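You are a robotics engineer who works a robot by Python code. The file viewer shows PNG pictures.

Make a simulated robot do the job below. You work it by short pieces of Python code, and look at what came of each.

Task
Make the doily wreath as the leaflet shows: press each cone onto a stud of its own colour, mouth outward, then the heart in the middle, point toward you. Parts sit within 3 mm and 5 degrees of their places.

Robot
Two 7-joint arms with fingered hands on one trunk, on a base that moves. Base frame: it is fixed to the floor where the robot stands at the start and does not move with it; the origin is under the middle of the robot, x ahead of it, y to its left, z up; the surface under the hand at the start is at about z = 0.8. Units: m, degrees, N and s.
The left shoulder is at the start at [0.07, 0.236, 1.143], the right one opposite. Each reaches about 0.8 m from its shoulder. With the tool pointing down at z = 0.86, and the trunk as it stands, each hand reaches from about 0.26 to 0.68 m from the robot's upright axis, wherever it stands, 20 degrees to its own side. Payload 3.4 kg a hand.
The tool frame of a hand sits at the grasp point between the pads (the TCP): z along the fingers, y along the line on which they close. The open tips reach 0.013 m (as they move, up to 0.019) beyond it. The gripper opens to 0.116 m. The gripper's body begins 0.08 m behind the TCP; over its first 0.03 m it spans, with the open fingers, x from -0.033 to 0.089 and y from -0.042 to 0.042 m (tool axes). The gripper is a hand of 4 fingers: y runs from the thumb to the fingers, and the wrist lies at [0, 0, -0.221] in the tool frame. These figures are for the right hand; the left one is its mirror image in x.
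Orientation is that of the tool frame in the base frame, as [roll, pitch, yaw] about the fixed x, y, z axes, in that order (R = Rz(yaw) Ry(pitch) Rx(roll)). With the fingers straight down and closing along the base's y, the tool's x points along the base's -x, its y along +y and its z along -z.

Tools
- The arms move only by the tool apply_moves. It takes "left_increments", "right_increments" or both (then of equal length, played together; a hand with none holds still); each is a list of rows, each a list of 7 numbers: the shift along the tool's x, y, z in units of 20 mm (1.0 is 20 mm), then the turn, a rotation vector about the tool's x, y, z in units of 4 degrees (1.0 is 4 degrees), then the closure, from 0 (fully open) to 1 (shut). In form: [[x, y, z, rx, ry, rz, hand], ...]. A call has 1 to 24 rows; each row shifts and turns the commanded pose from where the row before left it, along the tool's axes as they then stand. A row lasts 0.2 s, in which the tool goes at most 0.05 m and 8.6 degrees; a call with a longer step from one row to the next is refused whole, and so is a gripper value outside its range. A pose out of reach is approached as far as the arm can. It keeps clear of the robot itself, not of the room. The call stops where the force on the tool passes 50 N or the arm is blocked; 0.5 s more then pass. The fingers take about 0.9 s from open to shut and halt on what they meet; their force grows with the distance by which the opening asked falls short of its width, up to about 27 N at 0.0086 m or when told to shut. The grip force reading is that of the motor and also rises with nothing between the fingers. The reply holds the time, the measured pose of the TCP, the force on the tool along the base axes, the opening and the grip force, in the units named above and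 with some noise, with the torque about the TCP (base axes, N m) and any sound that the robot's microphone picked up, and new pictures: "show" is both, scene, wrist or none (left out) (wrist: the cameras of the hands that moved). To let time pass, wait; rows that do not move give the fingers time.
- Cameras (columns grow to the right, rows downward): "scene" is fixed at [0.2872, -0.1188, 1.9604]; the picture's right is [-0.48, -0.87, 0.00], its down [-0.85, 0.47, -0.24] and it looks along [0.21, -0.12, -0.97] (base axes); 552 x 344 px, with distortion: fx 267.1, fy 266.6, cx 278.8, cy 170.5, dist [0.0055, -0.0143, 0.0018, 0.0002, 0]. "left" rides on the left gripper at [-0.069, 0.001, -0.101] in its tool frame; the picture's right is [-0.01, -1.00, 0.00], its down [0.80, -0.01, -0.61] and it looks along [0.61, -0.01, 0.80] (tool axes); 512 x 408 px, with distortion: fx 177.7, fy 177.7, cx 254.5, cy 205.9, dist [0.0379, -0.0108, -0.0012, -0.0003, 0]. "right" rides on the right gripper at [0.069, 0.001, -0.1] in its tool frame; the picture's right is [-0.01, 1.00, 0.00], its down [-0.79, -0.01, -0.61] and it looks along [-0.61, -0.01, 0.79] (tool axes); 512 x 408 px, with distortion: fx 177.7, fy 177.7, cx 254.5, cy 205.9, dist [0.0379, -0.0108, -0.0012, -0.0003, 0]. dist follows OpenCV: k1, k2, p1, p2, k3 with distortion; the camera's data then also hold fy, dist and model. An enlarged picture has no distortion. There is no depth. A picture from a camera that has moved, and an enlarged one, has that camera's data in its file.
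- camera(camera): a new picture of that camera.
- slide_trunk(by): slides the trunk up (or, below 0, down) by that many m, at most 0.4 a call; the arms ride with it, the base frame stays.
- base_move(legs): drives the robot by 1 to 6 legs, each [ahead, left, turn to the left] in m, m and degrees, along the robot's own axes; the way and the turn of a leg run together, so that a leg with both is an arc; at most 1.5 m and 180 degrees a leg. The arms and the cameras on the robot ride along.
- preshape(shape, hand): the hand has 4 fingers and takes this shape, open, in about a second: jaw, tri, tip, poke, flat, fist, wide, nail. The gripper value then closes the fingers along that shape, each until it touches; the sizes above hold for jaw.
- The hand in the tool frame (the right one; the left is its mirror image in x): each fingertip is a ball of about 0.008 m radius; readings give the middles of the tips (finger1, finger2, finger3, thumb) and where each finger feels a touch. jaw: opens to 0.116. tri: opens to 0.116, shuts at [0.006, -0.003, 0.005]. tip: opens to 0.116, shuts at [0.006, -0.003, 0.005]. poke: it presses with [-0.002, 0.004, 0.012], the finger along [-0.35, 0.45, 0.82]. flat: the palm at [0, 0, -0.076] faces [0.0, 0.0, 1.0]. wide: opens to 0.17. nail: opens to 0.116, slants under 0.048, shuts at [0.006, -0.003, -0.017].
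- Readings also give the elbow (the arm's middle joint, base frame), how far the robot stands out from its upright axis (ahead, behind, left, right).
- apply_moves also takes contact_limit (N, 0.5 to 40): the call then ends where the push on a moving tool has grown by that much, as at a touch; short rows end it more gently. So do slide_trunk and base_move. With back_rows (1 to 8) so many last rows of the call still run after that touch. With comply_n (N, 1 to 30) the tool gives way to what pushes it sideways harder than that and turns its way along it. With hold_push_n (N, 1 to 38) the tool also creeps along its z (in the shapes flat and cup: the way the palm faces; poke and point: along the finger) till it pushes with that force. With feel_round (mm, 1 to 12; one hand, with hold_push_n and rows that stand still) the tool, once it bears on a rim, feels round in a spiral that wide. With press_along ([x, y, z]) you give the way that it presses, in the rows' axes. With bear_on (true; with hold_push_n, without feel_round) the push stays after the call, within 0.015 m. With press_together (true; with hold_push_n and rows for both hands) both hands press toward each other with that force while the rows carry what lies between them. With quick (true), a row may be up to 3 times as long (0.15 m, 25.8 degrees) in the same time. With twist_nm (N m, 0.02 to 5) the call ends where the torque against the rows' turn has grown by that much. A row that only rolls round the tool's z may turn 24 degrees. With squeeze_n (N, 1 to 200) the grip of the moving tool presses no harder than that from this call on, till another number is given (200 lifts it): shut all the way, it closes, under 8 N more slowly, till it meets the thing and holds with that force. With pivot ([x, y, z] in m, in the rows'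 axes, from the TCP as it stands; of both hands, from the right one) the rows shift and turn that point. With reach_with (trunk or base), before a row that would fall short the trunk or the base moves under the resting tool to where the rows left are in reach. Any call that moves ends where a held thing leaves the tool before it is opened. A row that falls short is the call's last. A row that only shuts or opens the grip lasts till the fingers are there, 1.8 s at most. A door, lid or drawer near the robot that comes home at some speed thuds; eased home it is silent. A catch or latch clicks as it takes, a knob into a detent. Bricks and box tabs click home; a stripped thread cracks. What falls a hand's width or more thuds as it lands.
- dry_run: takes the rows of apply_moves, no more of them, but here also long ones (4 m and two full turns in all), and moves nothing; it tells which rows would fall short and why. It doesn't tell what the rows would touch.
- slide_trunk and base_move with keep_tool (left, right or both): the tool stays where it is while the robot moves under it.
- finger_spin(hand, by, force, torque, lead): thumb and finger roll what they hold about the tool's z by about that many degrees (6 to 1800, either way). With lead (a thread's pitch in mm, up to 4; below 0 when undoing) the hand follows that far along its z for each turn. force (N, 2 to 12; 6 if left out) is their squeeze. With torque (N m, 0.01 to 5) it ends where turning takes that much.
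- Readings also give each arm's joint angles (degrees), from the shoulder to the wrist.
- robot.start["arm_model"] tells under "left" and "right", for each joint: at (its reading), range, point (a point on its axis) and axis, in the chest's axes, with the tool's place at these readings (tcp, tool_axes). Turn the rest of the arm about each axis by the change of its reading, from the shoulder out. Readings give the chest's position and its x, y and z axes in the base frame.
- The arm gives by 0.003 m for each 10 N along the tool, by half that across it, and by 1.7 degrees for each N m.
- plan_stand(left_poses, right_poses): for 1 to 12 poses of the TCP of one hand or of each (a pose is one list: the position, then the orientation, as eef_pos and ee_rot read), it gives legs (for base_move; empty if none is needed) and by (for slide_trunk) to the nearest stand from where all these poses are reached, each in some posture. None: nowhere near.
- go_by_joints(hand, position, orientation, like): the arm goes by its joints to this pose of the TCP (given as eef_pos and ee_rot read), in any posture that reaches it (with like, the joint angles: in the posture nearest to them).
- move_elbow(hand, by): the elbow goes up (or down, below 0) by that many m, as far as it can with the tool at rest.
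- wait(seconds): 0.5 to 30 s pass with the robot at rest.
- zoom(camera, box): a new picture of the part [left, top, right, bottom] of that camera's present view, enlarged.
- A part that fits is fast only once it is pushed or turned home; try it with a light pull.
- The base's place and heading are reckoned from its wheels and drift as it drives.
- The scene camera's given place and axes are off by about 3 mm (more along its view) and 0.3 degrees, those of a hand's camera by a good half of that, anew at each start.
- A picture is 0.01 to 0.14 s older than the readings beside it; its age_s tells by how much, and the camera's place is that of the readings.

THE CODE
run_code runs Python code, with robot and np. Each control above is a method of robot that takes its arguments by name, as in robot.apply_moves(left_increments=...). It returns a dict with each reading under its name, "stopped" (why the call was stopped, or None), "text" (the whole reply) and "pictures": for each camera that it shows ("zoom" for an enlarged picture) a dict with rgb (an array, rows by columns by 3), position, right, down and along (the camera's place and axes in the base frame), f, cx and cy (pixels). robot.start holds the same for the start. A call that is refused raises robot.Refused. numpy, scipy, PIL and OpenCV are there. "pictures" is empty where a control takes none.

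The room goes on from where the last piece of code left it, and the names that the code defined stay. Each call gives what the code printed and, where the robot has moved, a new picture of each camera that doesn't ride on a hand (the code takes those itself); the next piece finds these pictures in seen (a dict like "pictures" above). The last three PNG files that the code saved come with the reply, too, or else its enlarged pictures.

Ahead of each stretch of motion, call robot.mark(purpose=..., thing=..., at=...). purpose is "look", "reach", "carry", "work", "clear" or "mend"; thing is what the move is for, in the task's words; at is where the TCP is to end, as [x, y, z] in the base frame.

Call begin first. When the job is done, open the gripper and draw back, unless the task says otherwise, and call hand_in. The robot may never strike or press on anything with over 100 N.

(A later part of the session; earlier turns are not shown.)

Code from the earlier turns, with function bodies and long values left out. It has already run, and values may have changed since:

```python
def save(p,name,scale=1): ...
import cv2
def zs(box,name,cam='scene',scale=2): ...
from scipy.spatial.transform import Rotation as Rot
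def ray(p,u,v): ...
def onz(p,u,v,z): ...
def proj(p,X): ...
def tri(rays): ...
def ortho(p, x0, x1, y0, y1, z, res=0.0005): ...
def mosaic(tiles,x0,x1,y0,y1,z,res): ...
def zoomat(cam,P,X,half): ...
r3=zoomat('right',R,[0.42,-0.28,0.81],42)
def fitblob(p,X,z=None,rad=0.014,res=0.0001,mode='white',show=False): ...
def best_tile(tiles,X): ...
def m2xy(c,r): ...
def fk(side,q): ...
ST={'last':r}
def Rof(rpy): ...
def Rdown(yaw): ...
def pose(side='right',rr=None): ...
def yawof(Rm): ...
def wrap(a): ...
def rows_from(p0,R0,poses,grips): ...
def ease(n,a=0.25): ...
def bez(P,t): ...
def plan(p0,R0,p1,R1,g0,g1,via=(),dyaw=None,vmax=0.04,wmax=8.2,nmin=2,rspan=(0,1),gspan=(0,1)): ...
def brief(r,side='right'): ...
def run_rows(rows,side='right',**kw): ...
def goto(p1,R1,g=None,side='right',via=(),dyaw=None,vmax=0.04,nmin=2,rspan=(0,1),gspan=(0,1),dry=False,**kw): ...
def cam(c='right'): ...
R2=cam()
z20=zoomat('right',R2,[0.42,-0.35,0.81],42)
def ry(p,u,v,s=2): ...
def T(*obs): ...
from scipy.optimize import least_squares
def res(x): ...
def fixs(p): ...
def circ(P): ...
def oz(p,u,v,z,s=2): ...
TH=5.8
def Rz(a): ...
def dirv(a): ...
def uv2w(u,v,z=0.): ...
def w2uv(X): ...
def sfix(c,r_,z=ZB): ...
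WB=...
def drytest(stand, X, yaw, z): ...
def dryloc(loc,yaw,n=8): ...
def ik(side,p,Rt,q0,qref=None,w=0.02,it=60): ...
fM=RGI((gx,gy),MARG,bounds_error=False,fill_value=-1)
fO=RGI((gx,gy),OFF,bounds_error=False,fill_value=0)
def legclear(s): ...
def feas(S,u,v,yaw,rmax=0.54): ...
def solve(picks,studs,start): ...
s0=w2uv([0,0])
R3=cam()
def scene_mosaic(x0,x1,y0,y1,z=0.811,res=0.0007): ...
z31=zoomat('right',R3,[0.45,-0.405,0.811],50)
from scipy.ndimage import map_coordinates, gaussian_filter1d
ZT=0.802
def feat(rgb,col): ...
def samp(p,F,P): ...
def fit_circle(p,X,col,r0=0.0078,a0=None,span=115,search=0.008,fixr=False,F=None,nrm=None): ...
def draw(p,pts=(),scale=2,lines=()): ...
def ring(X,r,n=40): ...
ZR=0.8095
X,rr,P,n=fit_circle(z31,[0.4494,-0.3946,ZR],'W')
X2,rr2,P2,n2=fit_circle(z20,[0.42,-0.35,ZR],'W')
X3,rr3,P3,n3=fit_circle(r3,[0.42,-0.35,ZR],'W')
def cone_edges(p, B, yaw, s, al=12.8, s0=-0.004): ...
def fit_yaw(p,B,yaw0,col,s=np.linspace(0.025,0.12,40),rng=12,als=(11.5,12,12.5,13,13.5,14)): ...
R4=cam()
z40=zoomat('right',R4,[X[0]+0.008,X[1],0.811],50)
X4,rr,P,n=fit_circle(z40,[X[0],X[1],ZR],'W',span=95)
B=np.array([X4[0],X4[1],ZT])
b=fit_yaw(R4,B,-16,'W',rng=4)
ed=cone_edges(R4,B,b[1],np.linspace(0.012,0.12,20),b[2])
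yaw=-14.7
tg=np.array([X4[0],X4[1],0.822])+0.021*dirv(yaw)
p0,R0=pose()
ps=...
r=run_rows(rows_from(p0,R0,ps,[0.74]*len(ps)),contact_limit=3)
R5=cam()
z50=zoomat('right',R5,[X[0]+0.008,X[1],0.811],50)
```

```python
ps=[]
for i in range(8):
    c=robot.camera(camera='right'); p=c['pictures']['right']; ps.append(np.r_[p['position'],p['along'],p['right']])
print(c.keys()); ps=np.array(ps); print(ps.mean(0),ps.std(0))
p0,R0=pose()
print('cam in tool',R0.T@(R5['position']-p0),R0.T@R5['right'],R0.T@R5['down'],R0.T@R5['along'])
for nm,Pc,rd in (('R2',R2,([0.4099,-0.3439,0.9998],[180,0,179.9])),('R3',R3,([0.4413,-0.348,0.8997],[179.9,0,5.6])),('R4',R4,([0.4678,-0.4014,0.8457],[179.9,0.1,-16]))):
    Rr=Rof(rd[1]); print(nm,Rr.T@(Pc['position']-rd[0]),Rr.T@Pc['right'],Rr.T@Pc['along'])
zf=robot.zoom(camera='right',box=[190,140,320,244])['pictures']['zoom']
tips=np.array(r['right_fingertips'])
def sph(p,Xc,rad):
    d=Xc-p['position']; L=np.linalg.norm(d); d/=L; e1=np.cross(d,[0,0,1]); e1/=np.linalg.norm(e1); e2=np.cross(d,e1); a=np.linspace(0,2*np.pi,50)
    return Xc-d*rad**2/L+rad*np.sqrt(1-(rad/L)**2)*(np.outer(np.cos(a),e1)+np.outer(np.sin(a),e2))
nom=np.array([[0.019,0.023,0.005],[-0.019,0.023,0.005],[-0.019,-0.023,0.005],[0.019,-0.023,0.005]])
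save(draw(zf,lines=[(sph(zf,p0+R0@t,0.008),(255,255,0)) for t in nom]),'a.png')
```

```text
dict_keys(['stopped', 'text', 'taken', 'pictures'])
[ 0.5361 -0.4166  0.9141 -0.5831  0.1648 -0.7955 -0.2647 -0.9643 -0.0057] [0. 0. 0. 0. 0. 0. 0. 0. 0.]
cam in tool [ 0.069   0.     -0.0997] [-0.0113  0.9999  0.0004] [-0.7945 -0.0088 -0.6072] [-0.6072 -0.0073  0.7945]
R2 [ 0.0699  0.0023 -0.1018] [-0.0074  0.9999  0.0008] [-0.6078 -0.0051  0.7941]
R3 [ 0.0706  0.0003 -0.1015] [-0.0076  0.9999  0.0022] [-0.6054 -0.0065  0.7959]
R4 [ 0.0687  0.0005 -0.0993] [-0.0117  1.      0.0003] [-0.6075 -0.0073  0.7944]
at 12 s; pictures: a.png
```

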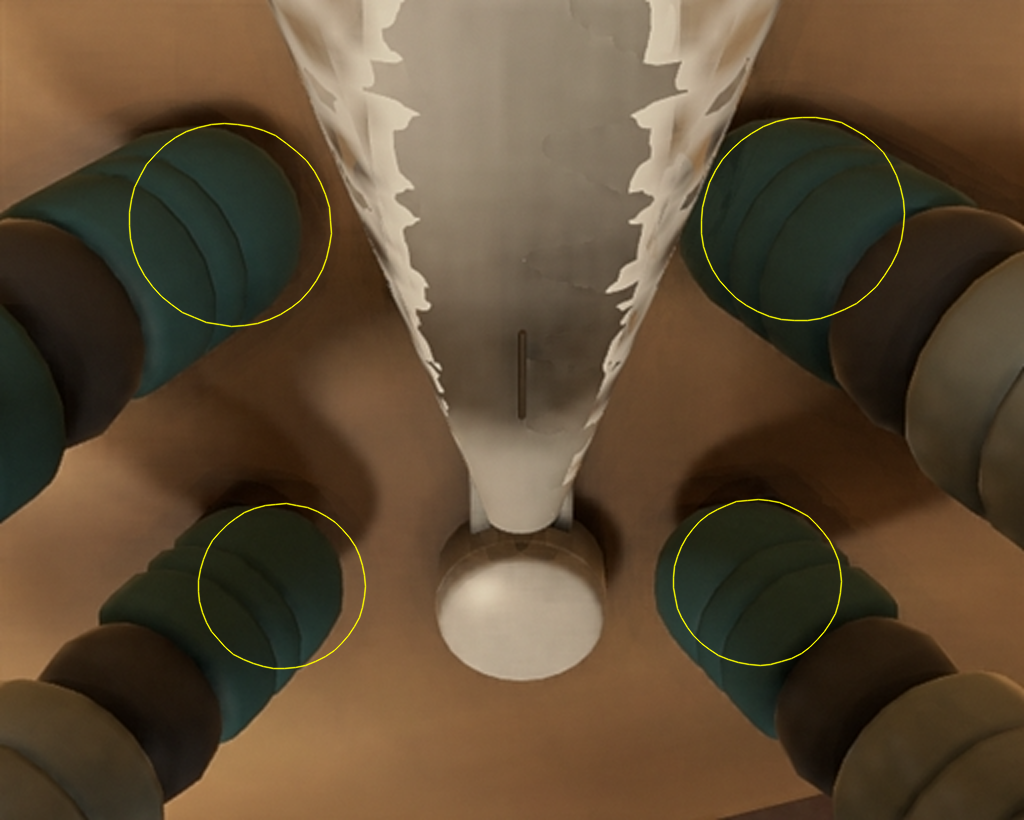

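```python
CP=np.array([0.0695,0.0028,-0.1003])
al=np.array([-0.607,-0.0066,0.7947]); al/=np.linalg.norm(al); ri=np.array([-0.0095,1,0.001]); ri-=al*(ri@al); ri/=np.linalg.norm(ri)
CR=np.stack([ri,np.cross(al,ri),al],1); print(CR)
def rehang(p,pos,Rm):
    q=dict(p); q['position']=np.array(pos)+Rm@CP; A=Rm@CR; q['right'],q['down'],q['along']=A[:,0],A[:,1],A[:,2]; return q
rd={'z20':(z20,[0.4099,-0.3439,0.9998],[180,0,179.9]),'r3':(r3,[0.3786,-0.3186,1.1259],[179.9,-0.1,180]),'z31':(z31,[0.4413,-0.348,0.8997],[179.9,0,5.6]),'z40':(z40,[0.4678,-0.4014,0.8457],[179.9,0.1,-16]),'z50':(z50,[0.4697,-0.3986,0.8143],[-179.7,-0.1,-14.7])}
for k,(p,pos,rot) in rd.items():
    q=rehang(p,pos,Rof(rot)); g=[0.42,-0.35] if k in('z20','r3') else [0.447,-0.395]
    print(k,[ (fit_circle(q,[*g,z],'W',span=90)[:2]) for z in (0.8085,)], fit_circle(p,[*g,0.8085],'W',span=90)[:2])
```

```text
[[-0.0095 -0.7947 -0.607 ]
 [ 1.     -0.0069 -0.0066]
 [ 0.001  -0.607   0.7947]]
z20 [(array([ 0.4208, -0.3497,  0.8085]), np.float64(0.0081615766944471))] (array([ 0.4211, -0.3501,  0.8085]), np.float64(0.008204679689924632))
r3 [(array([ 0.4202, -0.3503,  0.8085]), np.float64(0.008188397792941159))] (array([ 0.4218, -0.3505,  0.8085]), np.float64(0.008198502246172799))
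z31 [(array([ 0.4476, -0.3979,  0.8085]), np.float64(0.008278279517741535))] (array([ 0.4466, -0.3955,  0.8085]), np.float64(0.008348771202341483))
z40 [(array([ 0.4471, -0.3974,  0.8085]), np.float64(0.008200807911721921))] (array([ 0.4475, -0.395 ,  0.8085]), np.float64(0.00814027916728231))
z50 [(array([ 0.4453, -0.3953,  0.8085]), np.float64(0.008234943423073519))] (array([ 0.446 , -0.3925,  0.8085]), np.float64(0.008194894999896883))
at 12 s; pictures: none, as the robot has not moved
```

```python
Q3=rehang(R3,*rd['z31'][1:2],Rof(rd['z31'][2])); Q4=rehang(R4,rd['z40'][1],Rof(rd['z40'][2])); Q5=rehang(R5,rd['z50'][1],Rof(rd['z50'][2])); Q2=rehang(R2,rd['z20'][1],Rof(rd['z20'][2]))
def edge_u(p,vs):
    F=cv2.GaussianBlur(p['rgb'][...,1].astype(float),(0,0),0.7); out=[]
    for v in vs:
        us=np.linspace(-0.345,-0.32,126); P=np.array([uv2w(u,v,0.8013) for u in us]); g=gaussian_filter1d(samp(p,F,P),3,order=1); out.append((round(us[g.argmax()],4),round(g.max(),1)))
    return out
for q in (Q3,Q4,Q5): print(edge_u(q,[0.10,0.14,0.18,0.22,0.31,0.33,0.34]))
ims=[]
for q in (Q3,Q4,Q5):
    im,m=ortho(q,0.38,0.58,-0.50,-0.24,0.8013,0.0005); im[~m]=0; ims.append(im)
save(np.hstack(ims),'a.png')
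```

```text
[(np.float64(-0.3266), np.float64(5.6)), (np.float64(-0.3264), np.float64(3.6)), (np.float64(-0.3264), np.float64(3.5)), (np.float64(-0.3264), np.float64(4.6)), (np.float64(-0.3214), np.float64(0.9)), (np.float64(-0.3262), np.float64(1.5)), (np.float64(-0.3262), np.float64(1.4))]
[(np.float64(-0.3278), np.float64(5.2)), (np.float64(-0.3246), np.float64(4.6)), (np.float64(-0.3252), np.float64(5.5)), (np.float64(-0.3254), np.float64(0.9)), (np.float64(-0.325), np.float64(2.3)), (np.float64(-0.3246), np.float64(2.9)), (np.float64(-0.3252), np.float64(4.3))]
[(np.float64(-0.34), np.float64(6.3)), (np.float64(-0.3266), np.float64(5.2)), (np.float64(-0.3266), np.float64(5.6)), (np.float64(-0.3352), np.float64(0.9)), (np.float64(-0.3268), np.float64(2.3)), (np.float64(-0.327), np.float64(3.1)), (np.float64(-0.3268), np.float64(3.7))]
at 12 s; pictures: a.png
```

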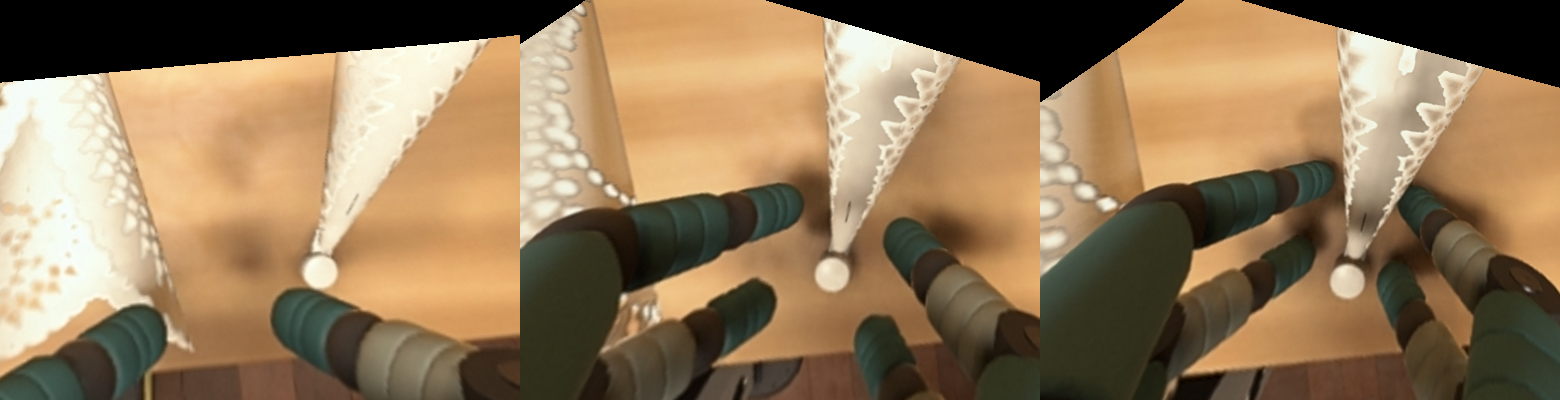

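```python
Xb=fit_circle(rehang(z50,*pose()),[0.446,-0.395,0.8085],'W',span=90)[0]; p0,R0=pose(); bt=R0.T@(Xb-p0); print(bt)
dx=bt[0]+0.021; dy=bt[1]
rows=[[dx/0.02,dy/0.02,-0.001/0.02,0,0,0,0.77],[0,0,0,0,0,0,1.0]]
r=run_rows(rows,squeeze_n=12); print(r['text'])
R6=cam(); z60=robot.zoom(camera='right',box=[190,140,320,244])['pictures']['zoom']; save(z60,'a.png',2); save(R6,'b.png',2)
```

```text
[-0.0244  0.003   0.0057]
t 12.8 pos [0.4637, -0.4006, 0.8148] rot [-179.7, -0.1, -14.7] F [-0.1, 0.0, 0.4] gap 0.0198 gf 5.6 q [54.3, 70.4, -64.5, 93.7, -101.8, 82.0, -53.8] stop None
   > right_touch: [-, [-0.0194, 0.0028, 0.0079], [-0.0195, -0.0115, 0.0083], -]
   > right joints allow a turn about the tool's z of: [220.0, -110.0]
time: 12.8
left_eef_pos: [0.4484, 0.0378, 1.0749]
left_ee_rot: [179.9, -0.1, -180.0]
left_contact_force: [-0.6, 0.7, 0.7]
left_ft_torque: [0.03, -0.03, 0.02]
left_finger_gap: 0.1159
left_grip_force: 0.0
left_shape: jaw
left_fingertips: [[-0.0187, 0.0659, 0.0046], [0.0197, 0.0664, 0.0052], [0.0183, -0.0655, 0.0044], [-0.0189, -0.0663, 0.0057]]
left_joint angles: [103.9, 20.6, -79.6, 89.3, -76.8, 105.2, -18.3]
left_elbow: [0.326, 0.3065, 1.2113]
right_eef_pos: [0.4637, -0.4006, 0.8148]
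right_ee_rot: [-179.7, -0.1, -14.7]
right_contact_force: [-0.1, 0.0, 0.4]
right_ft_torque: [-0.02, 0.01, 0.02]
right_finger_gap: 0.0198
right_grip_force: 5.6
right_shape: tip
right_fingertips: [[0.0192, 0.0189, 0.0055], [-0.0187, 0.0097, 0.0048], [-0.0192, -0.0189, 0.0045], [0.0186, -0.0206, 0.0052]]
right_touch: [-, [-0.0194, 0.0028, 0.0079], [-0.0195, -0.0115, 0.0083], -]
right_joint angles: [54.3, 70.4, -64.5, 93.7, -101.8, 82.0, -53.8]
right_elbow: [0.171, -0.485, 1.0837]
right joints allow a turn about the tool's z of: [220.0, -110.0]
trunk travel left (down, up): [-0.649, 0.291]
robot x, y, heading: [-0.0031, 0.0017, 0.2]
stands out: [0.559, 0.263, 0.37, 0.552]
chest position: [0.004, -0.0012, 1.1431]
chest axes: [[1.0, 0.0, -0.0027], [0.0, 1.0, 0.0012], [0.0027, -0.0012, 1.0]]
at 13 s; pictures: scene, a.png, b.png
```

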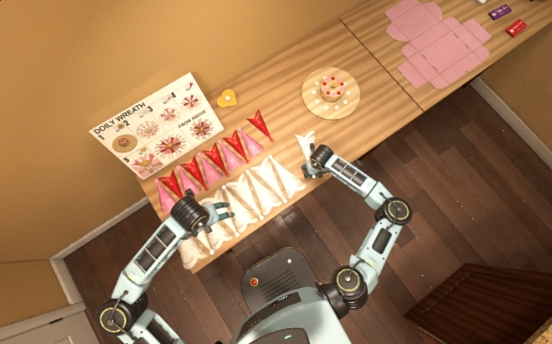

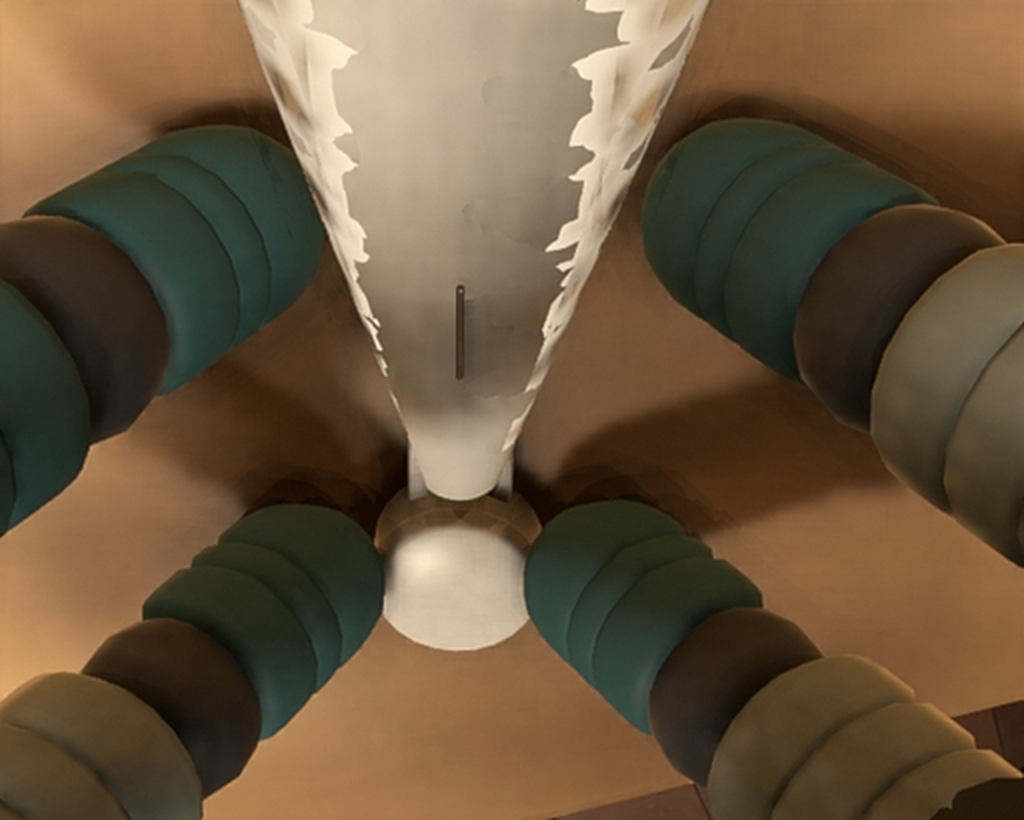

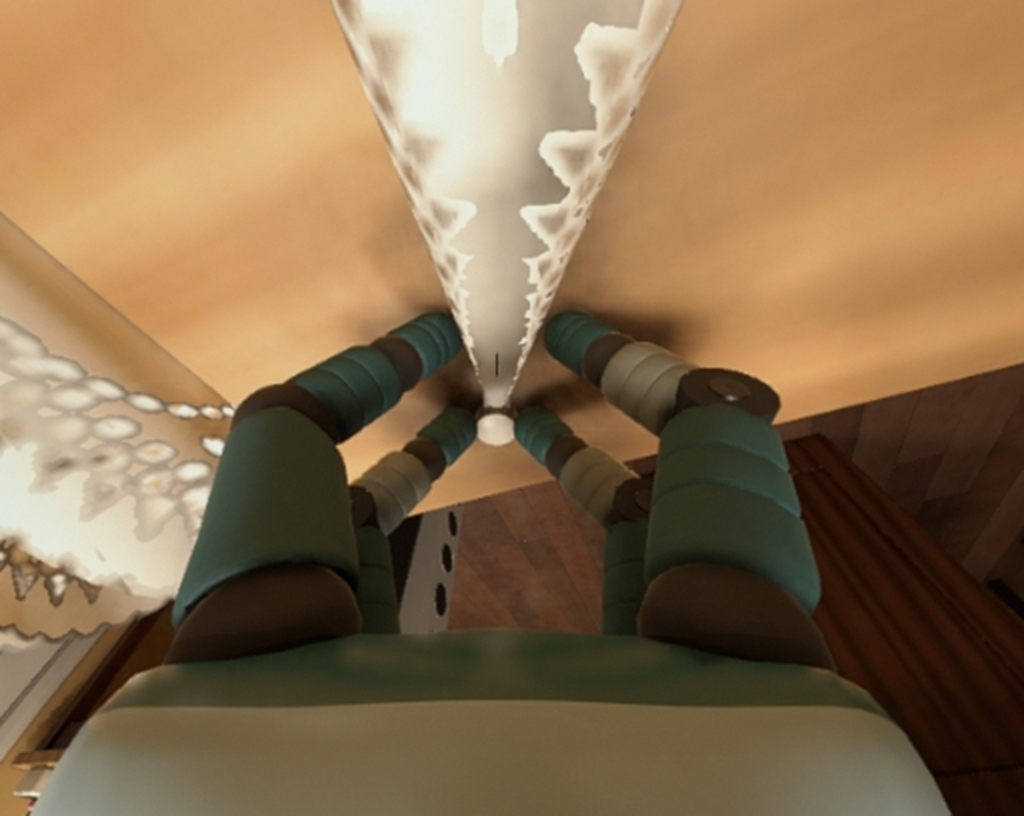

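```python
def fing(r): print('   tips',r['right_fingertips'],'touch',r.get('right_touch'))
robot.mark(purpose='carry',thing='white cone',at=[0.464,-0.4,0.83])
rows=[[0,0,-0.1,0,0,0,1],[0,0,-0.25,0,0,0,1],[0,0,-0.4,0,0,0,1]]
r=run_rows(rows); fing(r)
R7=cam(); z70=robot.zoom(camera='right',box=[190,140,320,244])['pictures']['zoom']; save(z70,'a.png',2); save(R7,'b.png',2)
```

```text
t 14.0 pos [0.4633, -0.4018, 0.8292] rot [-179.7, -0.1, -14.7] F [0.1, 0.1, -0.2] gap 0.0193 gf 8.6 q [55.4, 71.2, -63.6, 94.9, -101.1, 83.8, -53.5] stop None
   > right_touch: [[0.0201, 0.0103, 0.0027], -, -, [0.0189, -0.0117, 0.0034]]
   > right joints allow a turn about the tool's z of: [220.0, -110.0]
   tips [[0.0193, 0.0167, 0.004], [-0.0185, 0.0031, 0.0011], [-0.0192, -0.0099, 0.0019], [0.0181, -0.0176, 0.0028]] touch [[0.0201, 0.0103, 0.0027], None, None, [0.0189, -0.0117, 0.0034]]
at 14 s; pictures: scene, a.png, b.png
```

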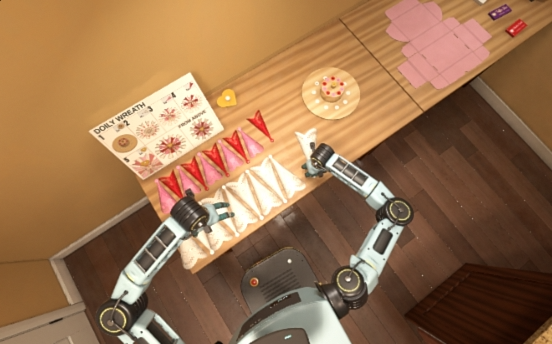

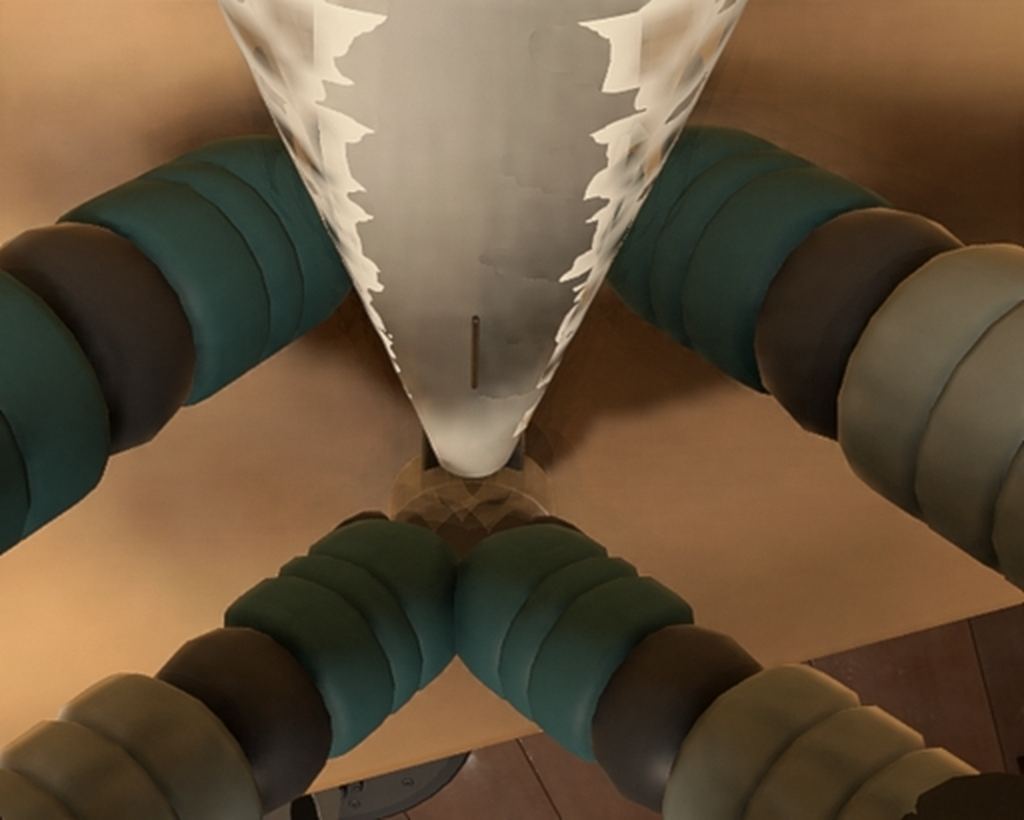

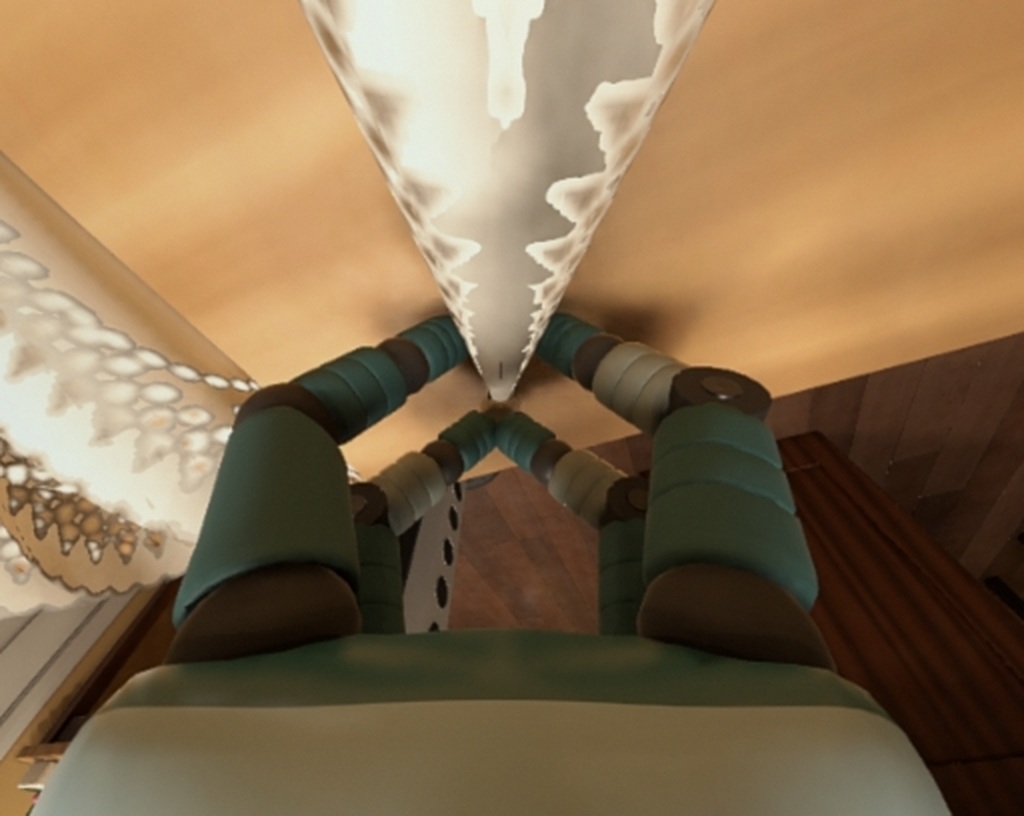

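```python
def intool(p): return rehang(p,np.zeros(3),np.eye(3))
# cone model from the level views, each anchored on the button
views=[('z40',z40,[(518.5,84),(524.5,196)]),('z50',z50,[(515,109),(514.5,222)]),('z31',z31,[(689,18),(602,133)]),('z20',z20,[(546,764),(537,673)])]
rays=[[],[]]
for k,p,st in views:
    q=rehang(p,rd[k][1],Rof(rd[k][2])); g=[0.42,-0.35] if k=='z20' else [0.447,-0.396]
    Xc=fit_circle(q,[*g,0.8085],'W',span=90)[0]; yw=5.8 if k=='z20' else -14.7
    for i in (0,1):
        oo,dd=ry(q,*st[i]); rays[i].append((Rz(-yw)@(oo-[Xc[0],Xc[1],0.8013]),Rz(-yw)@dd))
STP=[tri(rr_) for rr_ in rays]; print(STP)
t7=intool(z70); tf=intool(zf); t6=intool(z60)
for nm,t,(u0,u1,v) in (('zf',tf,(436,606,590)),('z70',t7,(391,553,505))):
    oo,dd=ry(t,(u0+u1)/2,v); depth=0.017*t['f']*2/(u1-u0); print(nm,oo+dd*depth/(dd@t['along']))
# planar pose from staple ends, cone tip and button
def conepts(x): # x: button foot (tool x,z), pitch
    c,s=np.cos(x[2]),np.sin(x[2]); return lambda sh:np.array([x[0]+sh[0]*c-sh[1]*s,0,x[1]-(sh[0]*s+sh[1]*c)])
for nm,t,ob in (('z60',t6,[287,378]),('z70',t7,[317,388])):
    for pit in (0,10,15,20,25):
        def f(x):
            g=conepts([x[0],x[1],np.radians(pit)]); return [(proj(t,g(STP[i][0][[0,2]]))[0,1]+0.5)*2-0.5-ob[i] for i in (0,1)]+[(x[1]-0.0135-np.sin(np.radians(pit))*0.04)*3000]
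        s=least_squares(f,[-0.02,0.015]); g=conepts([*s.x,np.radians(pit)]); print(nm,pit,s.x,np.round(s.fun,1),'button mid row',(proj(t,g([0,0.005]))[0,1]+0.5)*2)
```

```text
[(array([ 0.0419, -0.0002,  0.023 ]), [np.float64(0.0001741366281882728), np.float64(0.0003079409592954435), np.float64(0.00033877161060511457), np.float64(0.00023412487319572818)]), (array([ 0.0311, -0.0001,  0.018 ]), [np.float64(9.143548992280974e-05), np.float64(0.0002284577582388166), np.float64(0.00027860648879995145), np.float64(0.0002066306285829626)])]
zf [-0.0216  0.0031  0.0071]
z70 [-0.0189 -0.002   0.0178]
z60 0 [-0.0207  0.0135] [-0.2  0.2  0.1] button mid row 575.0836457602684
z60 10 [-0.0164  0.0195] [ 10.9 -12.5  -2.8] button mid row 511.87963002686433
z60 15 [-0.0142  0.0227] [ 17.  -19.4  -3.5] button mid row 478.88102417918935
z60 20 [-0.0119  0.026 ] [ 23.3 -26.5  -3.6] button mid row 445.36224818318794
z60 25 [-0.0097  0.0294] [ 29.8 -33.7  -3. ] button mid row 411.6730086063158
z70 0 [-0.023   0.0144] [-7.7  8.9  2.6] button mid row 587.1667784900864
z70 10 [-0.0186  0.0202] [ 3.1 -3.6 -0.8] button mid row 524.821606033231
z70 15 [-0.0164  0.0233] [  9.1 -10.4  -1.8] button mid row 492.28116376049735
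z70 20 [-0.014   0.0264] [ 15.3 -17.4  -2.2] button mid row 459.2193768813371
z70 25 [-0.0117  0.0297] [ 21.7 -24.4  -2. ] button mid row 425.9703924232239
at 14 s; pictures: none, as the robot has not moved
```

```python
def sil(p,Bf,Rc,mod,s):
    s0,h0,al,be=mod; al=np.radians(al); be=np.radians(be)
    A=Bf+Rc@np.array([s0,0,h0]); ax=Rc@np.array([np.cos(be),0,np.sin(be)])
    c=p['position']-A; cp=c-ax*(c@ax); e1=cp/np.linalg.norm(cp); e2=np.cross(ax,e1)
    cph=np.tan(al)*(c@ax)/np.linalg.norm(cp); sph=np.sqrt(1-cph**2); out=[]
    for sg in(1,-1):
        nn=cph*e1+sg*sph*e2; out.append((A+np.outer(s-s0,ax+np.tan(al)*nn),nn))
    return out
def edgepts(p,F,P,nn,w=0.002,thr=0.0):
    ds=np.linspace(-w,w,41); V=samp(p,F,P[:,None,:]+ds[None,:,None]*nn); g=-gaussian_filter1d(V,1.5,axis=1,order=1); k=g.argmax(1)
    Q=P+ds[k][:,None]*nn; uv=proj(p,Q); H,W=F.shape
    ok=(k>1)&(k<39)&(uv[:,0]>3)&(uv[:,0]<W-4)&(uv[:,1]>3)&(uv[:,1]<H-4)&(g.max(1)>thr)
    return Q[ok]
def linres(p,Q,P):
    # distance (m) of the rays through Q from the line P
    n=np.cross(P[0]-p['position'],P[-1]-p['position']); n/=np.linalg.norm(n); return (Q-p['position'])@n
def Ff(p,col): return cv2.GaussianBlur(feat(p['rgb'],col),(0,0),0.6)
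ss=np.linspace(0.016,0.13,50)
lev=[]
for k,pf,pz in (('z40',R4,z40),('z50',R5,z50),('z31',R3,z31),('z20',R2,z20)):
    q=rehang(pf,rd[k][1],Rof(rd[k][2])); qz=rehang(pz,rd[k][1],Rof(rd[k][2])); g=[0.42,-0.35] if k=='z20' else [0.447,-0.396]
    Xc=fit_circle(qz,[*g,0.8085],'W',span=90)[0]; lev.append((q,qz,np.array([Xc[0],Xc[1],0.8013]),5.8 if k=='z20' else -14.7))
x=np.array([-0.004,0.0005,13,13,0,0,0,0.])
for it in range(4):
    obs=[]
    for i,(q,qz,Bf,yw) in enumerate(lev):
        for pp in (q,qz):
            for j,(P,nn) in enumerate(sil(pp,Bf,Rz(yw+x[4+i]),x[:4],ss)): obs.append((i,pp,j,edgepts(pp,Ff(pp,'W'),P,nn,0.003 if it==0 else 0.0015)))
    def f(x):
        out=[linres(pp,Q,sil(pp,lev[i][2],Rz(lev[i][3]+x[4+i]),x[:4],ss)[j][0])*1000 for i,pp,j,Q in obs]
        for S_ in STP: out.append([((x[1]+(S_[0][0]-x[0])*np.tan(np.radians(x[2]+x[3])))-S_[0][2]+0.0003)*3000])
        return np.concatenate(out)
    s=least_squares(f,x,loss='cauchy',f_scale=0.25,x_scale=[.001,.001,1,1,1,1,1,1]); x=s.x; print(x,np.median(np.abs(s.fun)))
MODW=x[:4].copy()
RT0=np.diag([1.,-1,-1])
def cone_R(pitch,yaw,roll=0): return RT0@Rz(yaw)@Rot.from_euler('y',-pitch,degrees=True).as_matrix()@Rot.from_euler('x',roll,degrees=True).as_matrix()
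x=np.array([-0.018,-0.002,0.021,11,0.])
tR7=intool(R7)
for it in range(5):
    obs=[(pp,j,edgepts(pp,Ff(pp,'W'),P,nn,0.003 if it<2 else 0.0012)) for pp in (tR7,t7) for j,(P,nn) in enumerate(sil(pp,x[:3],cone_R(x[3],x[4]),MODW,ss))]
    def f(x):
        Rc=cone_R(x[3],x[4]); out=[linres(pp,Q,sil(pp,x[:3],Rc,MODW,ss)[j][0])*1000 for pp,j,Q in obs]
        for i,v in enumerate((317,388)): out.append([((proj(t7,x[:3]+Rc@STP[i][0])[0,1]+0.5)*2-0.5-v)*0.1]*6)
        return np.concatenate(out)
    s=least_squares(f,x,loss='cauchy',f_scale=0.25,x_scale=[.001,.001,.001,1,1]); x=s.x; print(x,np.median(np.abs(s.fun)))
def model_lines(p,Bf,Rc,mod):
    return [(e[0],(255,0,0)) for e in sil(p,Bf,Rc,mod,ss)]+[(Bf+(ring([0,0,h],r_))@Rc.T,(0,255,0)) for h,r_ in((0,0.0085),(0.0072,0.0082))]+[(Bf+np.array([S_[0] for S_ in STP])@Rc.T,(0,0,255))]
save(draw(t7,lines=model_lines(t7,x[:3],cone_R(x[3],x[4]),MODW)),'a.png'); save(draw(tR7,lines=model_lines(tR7,x[:3],cone_R(x[3],x[4]),MODW)),'b.png')
```

```text
[-0.0029  0.0012 12.881  14.5064  0.0623 -0.2815 -0.8985 -0.2019] 0.2771782255188345
[-0.0031  0.0007 12.8335 14.7826  0.0608 -0.2965 -1.0185 -0.2031] 0.26028501794170966
[-0.0032  0.0006 12.8046 14.8929  0.0768 -0.2962 -1.1795 -0.1991] 0.28535182924091906
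[-0.0032  0.0006 12.8074 14.8844  0.0756 -0.3018 -1.1119 -0.1947] 0.2835357535061303
[-0.0181 -0.0016  0.0175  8.5939 -1.7581] 0.17068999527493614
[-0.0199 -0.0019  0.0189  7.4643 -2.3046] 0.13760178143333718
[-0.0199 -0.0019  0.019   7.5068 -2.2903] 0.11539447163799725
[-0.0199 -0.0019  0.019   7.4799 -2.3031] 0.11391009178077662
[-0.0199 -0.0019  0.019   7.495  -2.2935] 0.11584885341706334
at 14 s; pictures: a.png, b.png
```

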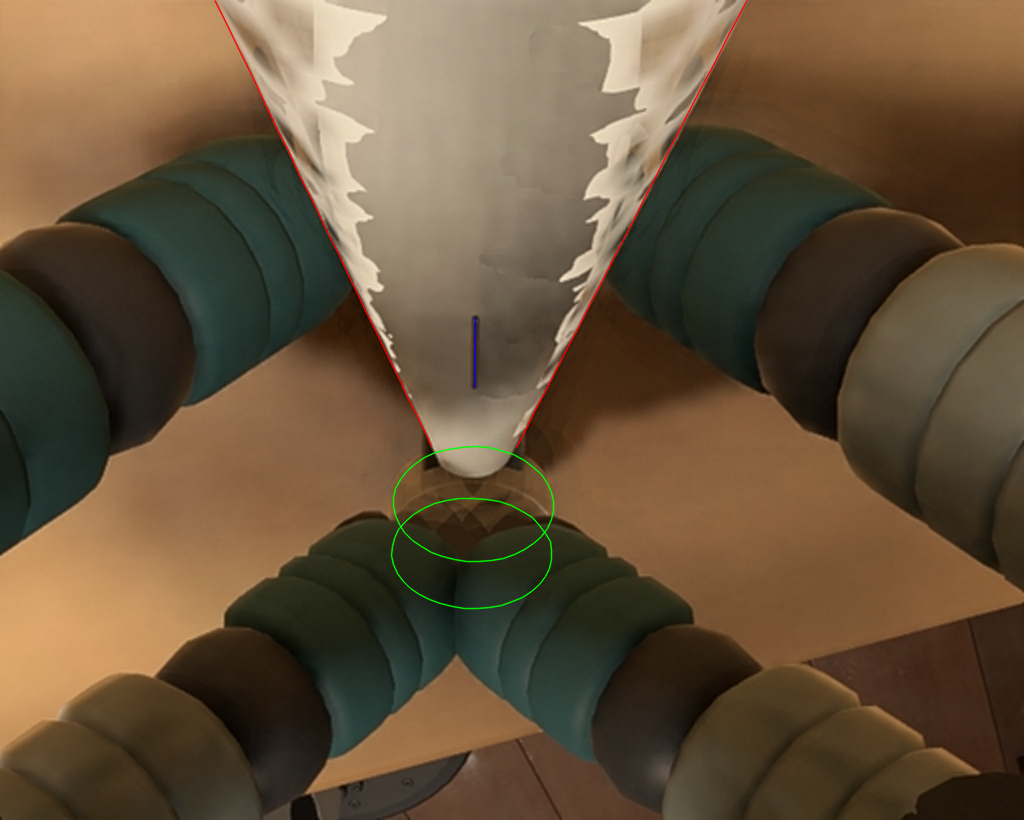

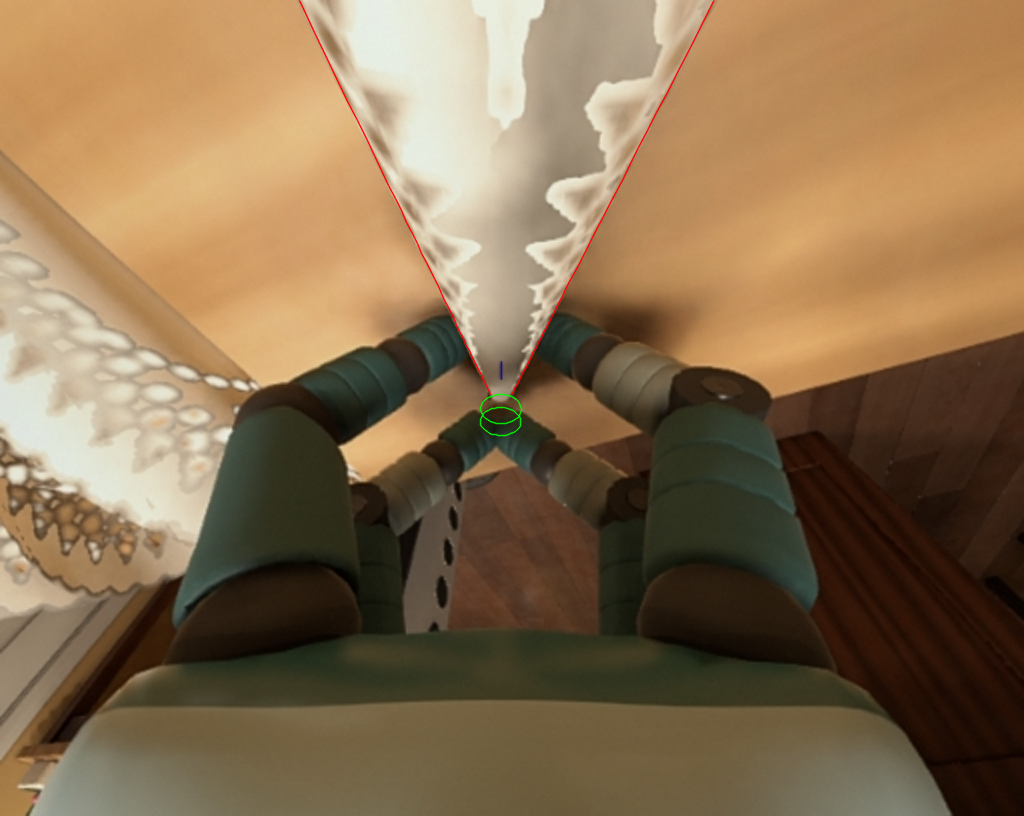

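```python
HOLD=x.copy()
picks=[]
for i,X in enumerate(WB):
    a=0 if i%2==0 else 180; q=w2uv(X)+0.055*dirv(a); picks.append((q[0],q[1],a))
studs=[(*(0.135*dirv(a))[:2],a) for a in range(18,360,36)]
def feas(S,u,v,yaw,rmax=0.545):
    if u is None: return np.ones(len(S),bool),*[np.zeros(len(S))]*3
    du=u-S[:,0]; dv=v-S[:,1]; c=np.cos(np.radians(S[:,2])); s=np.sin(np.radians(S[:,2]))
    x=c*du+s*dv; y=-s*du+c*dv
    j7=wrap(fO(np.c_[x,y])-(yaw-S[:,2]))
    ok=(fM(np.c_[x,y])>12)&(np.hypot(x-0.07,y+0.237)<rmax)&((x>0.33)|(y<-0.5))&(x>0.22)&(y<0.05)&(np.abs(j7)<155)
    return ok,x,y,j7
sol=solve([(None,None,-20)]+picks[1:],studs,(s0[0],s0[1],-5.8))
```

```text
cost 6.1898065
1 pick at [-0.62  0.55  5.  ] [0. 0. 0.] -> stud 198 at [-0.62  0.55  5.  ] [ 0.44 -0.63 52.94]
2 pick at [-0.62  0.55  5.  ] [  0.45  -0.17 153.22] -> stud 234 at [-0.58  0.45 15.  ] [ 0.34 -0.67 23.23]
3 pick at [-0.58  0.45 15.  ] [ 0.33 -0.05 15.02] -> stud 306 at [-0.46  0.4  25.  ] [  0.27  -0.69 -45.18]
4 pick at [-0.46  0.4  25.  ] [   0.34    0.   -152.27] -> stud 342 at [-0.46  0.4  25.  ] [  0.35  -0.65 -69.95]
5 pick at [-0.58  0.4  25.  ] [ 0.39  0.05 20.42] -> stud 270 at [-0.58  0.4  25.  ] [  0.3   -0.73 -18.91]
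6 pick at [-0.46  0.5  25.  ] [   0.35    0.02 -153.07] -> stud 18 at [-0.46  0.5  25.  ] [   0.34   -0.66 -109.46]
7 pick at [-0.54  0.55 25.  ] [ 0.34  0.04 28.95] -> stud 54 at [-0.54  0.55 25.  ] [   0.38   -0.66 -145.42]
8 pick at [-0.66  0.7   5.  ] [  0.51   0.05 154.61] -> stud 126 at [-0.62  0.65 25.  ] [  0.26  -0.72 127.35]
9 pick at [-0.62  0.65 25.  ] [ 0.42  0.03 13.63] -> stud 162 at [-0.62  0.65 15.  ] [ 0.32 -0.71 83.55]
10 pick at [-0.7  0.8 15. ] [  0.56  -0.03 154.08] -> stud 90 at [-0.5  0.5 15. ] [   0.39   -0.48 -153.81]
at 14 s; pictures: none, as the robot has not moved
```

```python
def toolR(psi,hold): return Rz(psi)@cone_R(hold[3],hold[4]).T
def toolP(foot,psi,hold): return np.array(foot)-toolR(psi,hold)@hold[:3]
p0,R0=pose(); pl,Rl=pose('left')
psi=-25
pr_,gr=plan(p0,R0,np.array([0.455,-0.42,0.925]),toolR(psi,HOLD),1,1,via=[p0+[0,0,0.06]],nmin=10,rspan=(0.15,1))
pl_,gl=plan(pl,Rl,np.array([0.38,0.36,1.08]),Rl,0,0,nmin=10,vmax=0.045)
print(len(pr_),len(pl_))
rr_=rows_from(p0,R0,pr_,gr); ll_=rows_from(pl,Rl,pl_,gl)
print(robot.dry_run(right_increments=rr_,left_increments=ll_)['text'])
robot.mark(purpose='carry',thing='white cone',at=[0.666,-0.72,0.83])
r=robot.apply_moves(right_increments=rr_,left_increments=ll_); ST['last']=r; brief(r); fing(r); print(r['left_eef_pos'],r['left_elbow'],r['stands out'])
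R8=cam(); save(draw(intool(R8),lines=model_lines(intool(R8),HOLD[:3],cone_R(*HOLD[3:]),MODW)),'a.png')
```

```text
10 10
every row is in reach
left fingertips at the last pose, as now bent (base frame): [[0.397, 0.426, 1.074], [0.359, 0.426, 1.075], [0.359, 0.294, 1.074], [0.397, 0.294, 1.074]]
right fingertips at the last pose, as now bent (base frame): [[0.467, -0.442, 0.919], [0.438, -0.415, 0.927], [0.443, -0.403, 0.926], [0.48, -0.41, 0.921]]
t 17.4 pos [0.4567, -0.4205, 0.9259] rot [-179.8, 7.3, -23.0] F [-0.1, -1.1, 0.8] gap 0.0188 gf 5.6 q [65.5, 70.0, -58.1, 88.2, -93.7, 103.7, -50.9] stop None
   > right_touch: [[0.02, 0.0097, 0.0032], -, -, [0.0193, -0.0132, 0.0026]]
   > left joints allow a turn about the tool's z of: [110.0, -220.0]
   > right joints allow a turn about the tool's z of: [220.0, -120.0]
   tips [[0.0193, 0.0167, 0.004], [-0.0191, 0.0033, 0.0014], [-0.0192, -0.0099, 0.0019], [0.018, -0.0188, 0.0044]] touch [[0.02, 0.0097, 0.0032], None, None, [0.0193, -0.0132, 0.0026]]
[0.3808, 0.3588, 1.0813] [0.1428, 0.5003, 1.1659] [0.561, 0.263, 0.564, 0.549]
at 17 s; pictures: scene, a.png
```

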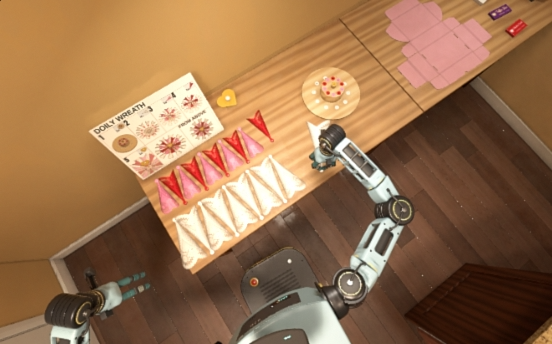

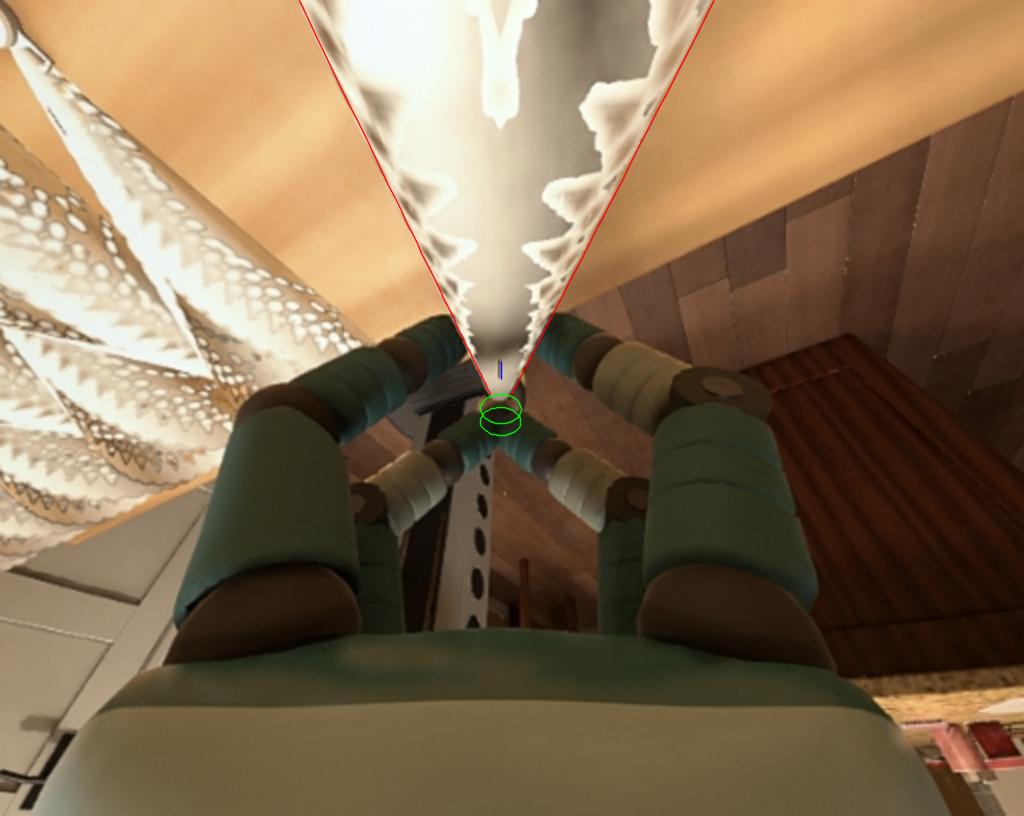

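```python
def drive(u,v,h):
    bx,by,bh=ST['last']['robot x, y, heading']; b=uv2w(u,v); d=Rz(-bh)@(b-[bx,by,0]); th=np.radians(wrap(h+TH-bh))
    w=d[:2]
    if abs(th)>1e-3:
        V=np.array([[np.sin(th),-(1-np.cos(th))],[1-np.cos(th),np.sin(th)]])/th; w=np.linalg.solve(V,d[:2])
    r=robot.base_move(legs=[[float(w[0]),float(w[1]),float(np.degrees(th))]]); ST['last']=r
    print('base',r['robot x, y, heading'],'wanted',b[:2],h+TH); brief(r); return r
r=drive(-0.61,0.53,5); fing(r)
ZP=0.810
def stud(a,rad=0.082,z=None): return uv2w(*(rad*dirv(a))[:2],ZP if z is None else z)
a=198; psi=a+TH
tp=toolP(stud(a)+[0,0,0.075],psi,HOLD); p0,R0=pose(); print(tp,yawof(R0))
print(goto(tp,toolR(psi,HOLD),dyaw=wrap(yawof(toolR(psi,HOLD))-yawof(R0)+90)-90,dry=True)['text'])
R9=cam(); save(R9,'a.png',2)
```

```text
base [0.1014, -0.2177, 10.4] wanted [ 0.0986 -0.2134] 10.8
t 20.1 pos [0.625, -0.5503, 0.9243] rot [-179.8, 7.6, -12.7] F [0.5, -0.5, -0.1] gap 0.0182 gf 5.1 q [65.6, 69.6, -58.2, 87.7, -93.8, 104.1, -51.0] stop None
   > right_touch: [[0.0197, 0.0104, 0.0033], -, -, [0.0188, -0.0129, 0.0038]]
   tips [[0.0193, 0.0167, 0.004], [-0.0191, 0.0033, 0.0014], [-0.0192, -0.0099, 0.0019], [0.018, -0.0188, 0.0044]] touch [[0.0197, 0.0104, 0.0033], None, None, [0.0188, -0.0129, 0.0038]]
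[ 0.6632 -0.72    0.9012] -12.700000000000001
every row is in reach
right fingertips at the last pose, as now bent (base frame): [[0.64, -0.714, 0.896], [0.68, -0.709, 0.903], [0.685, -0.721, 0.903], [0.657, -0.745, 0.896]]
at 20 s; pictures: scene, a.png
```

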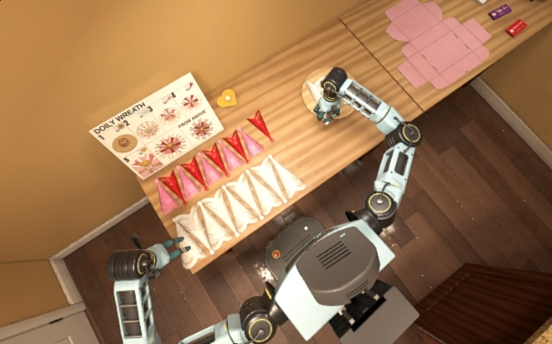

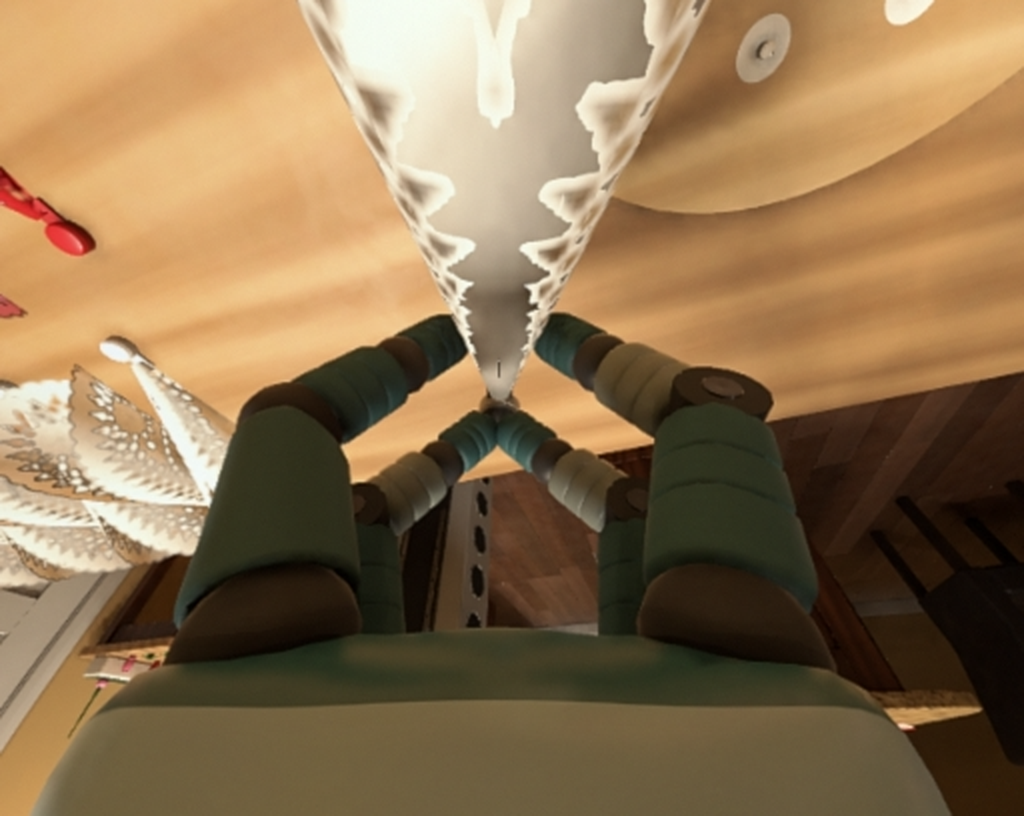

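```python
tp=toolP(stud(a)+[0,0,0.04],psi,HOLD); p0,R0=pose()
r=goto(tp,toolR(psi,HOLD),dyaw=wrap(yawof(toolR(psi,HOLD))-yawof(R0)+90)-90,via=[np.r_[(p0[:2]+tp[:2])/2,0.94],np.r_[tp[:2],0.94]],rspan=(0,0.85)); fing(r)
def hc():
    return rehang(cam(),*pose())
def hz(box): return rehang(robot.zoom(camera='right',box=[int(b) for b in box])['pictures']['zoom'],*pose())
Q=hc(); Zc=hz([150,100,360,268]); save(Q,'a.png',2); save(Zc,'b.png',2)
```

```text
t 24.5 pos [0.6642, -0.7208, 0.8672] rot [-179.5, 7.7, -153.9] F [-0.5, -0.2, -0.4] gap 0.0173 gf 5.4 q [54.5, 77.2, -54.9, 65.1, -93.2, 80.1, 59.4] stop None
   > right_touch: [[0.0197, 0.0091, 0.0028], -, -, [0.0198, -0.012, 0.0041]]
   > right joints allow a turn about the tool's z of: [110.0, -230.0]
   tips [[0.0193, 0.0167, 0.004], [-0.0193, 0.0037, 0.0019], [-0.0192, -0.0099, 0.0019], [0.0184, -0.0185, 0.0041]] touch [[0.0197, 0.0091, 0.0028], None, None, [0.0198, -0.012, 0.0041]]
at 25 s; pictures: scene, a.png, b.png
```

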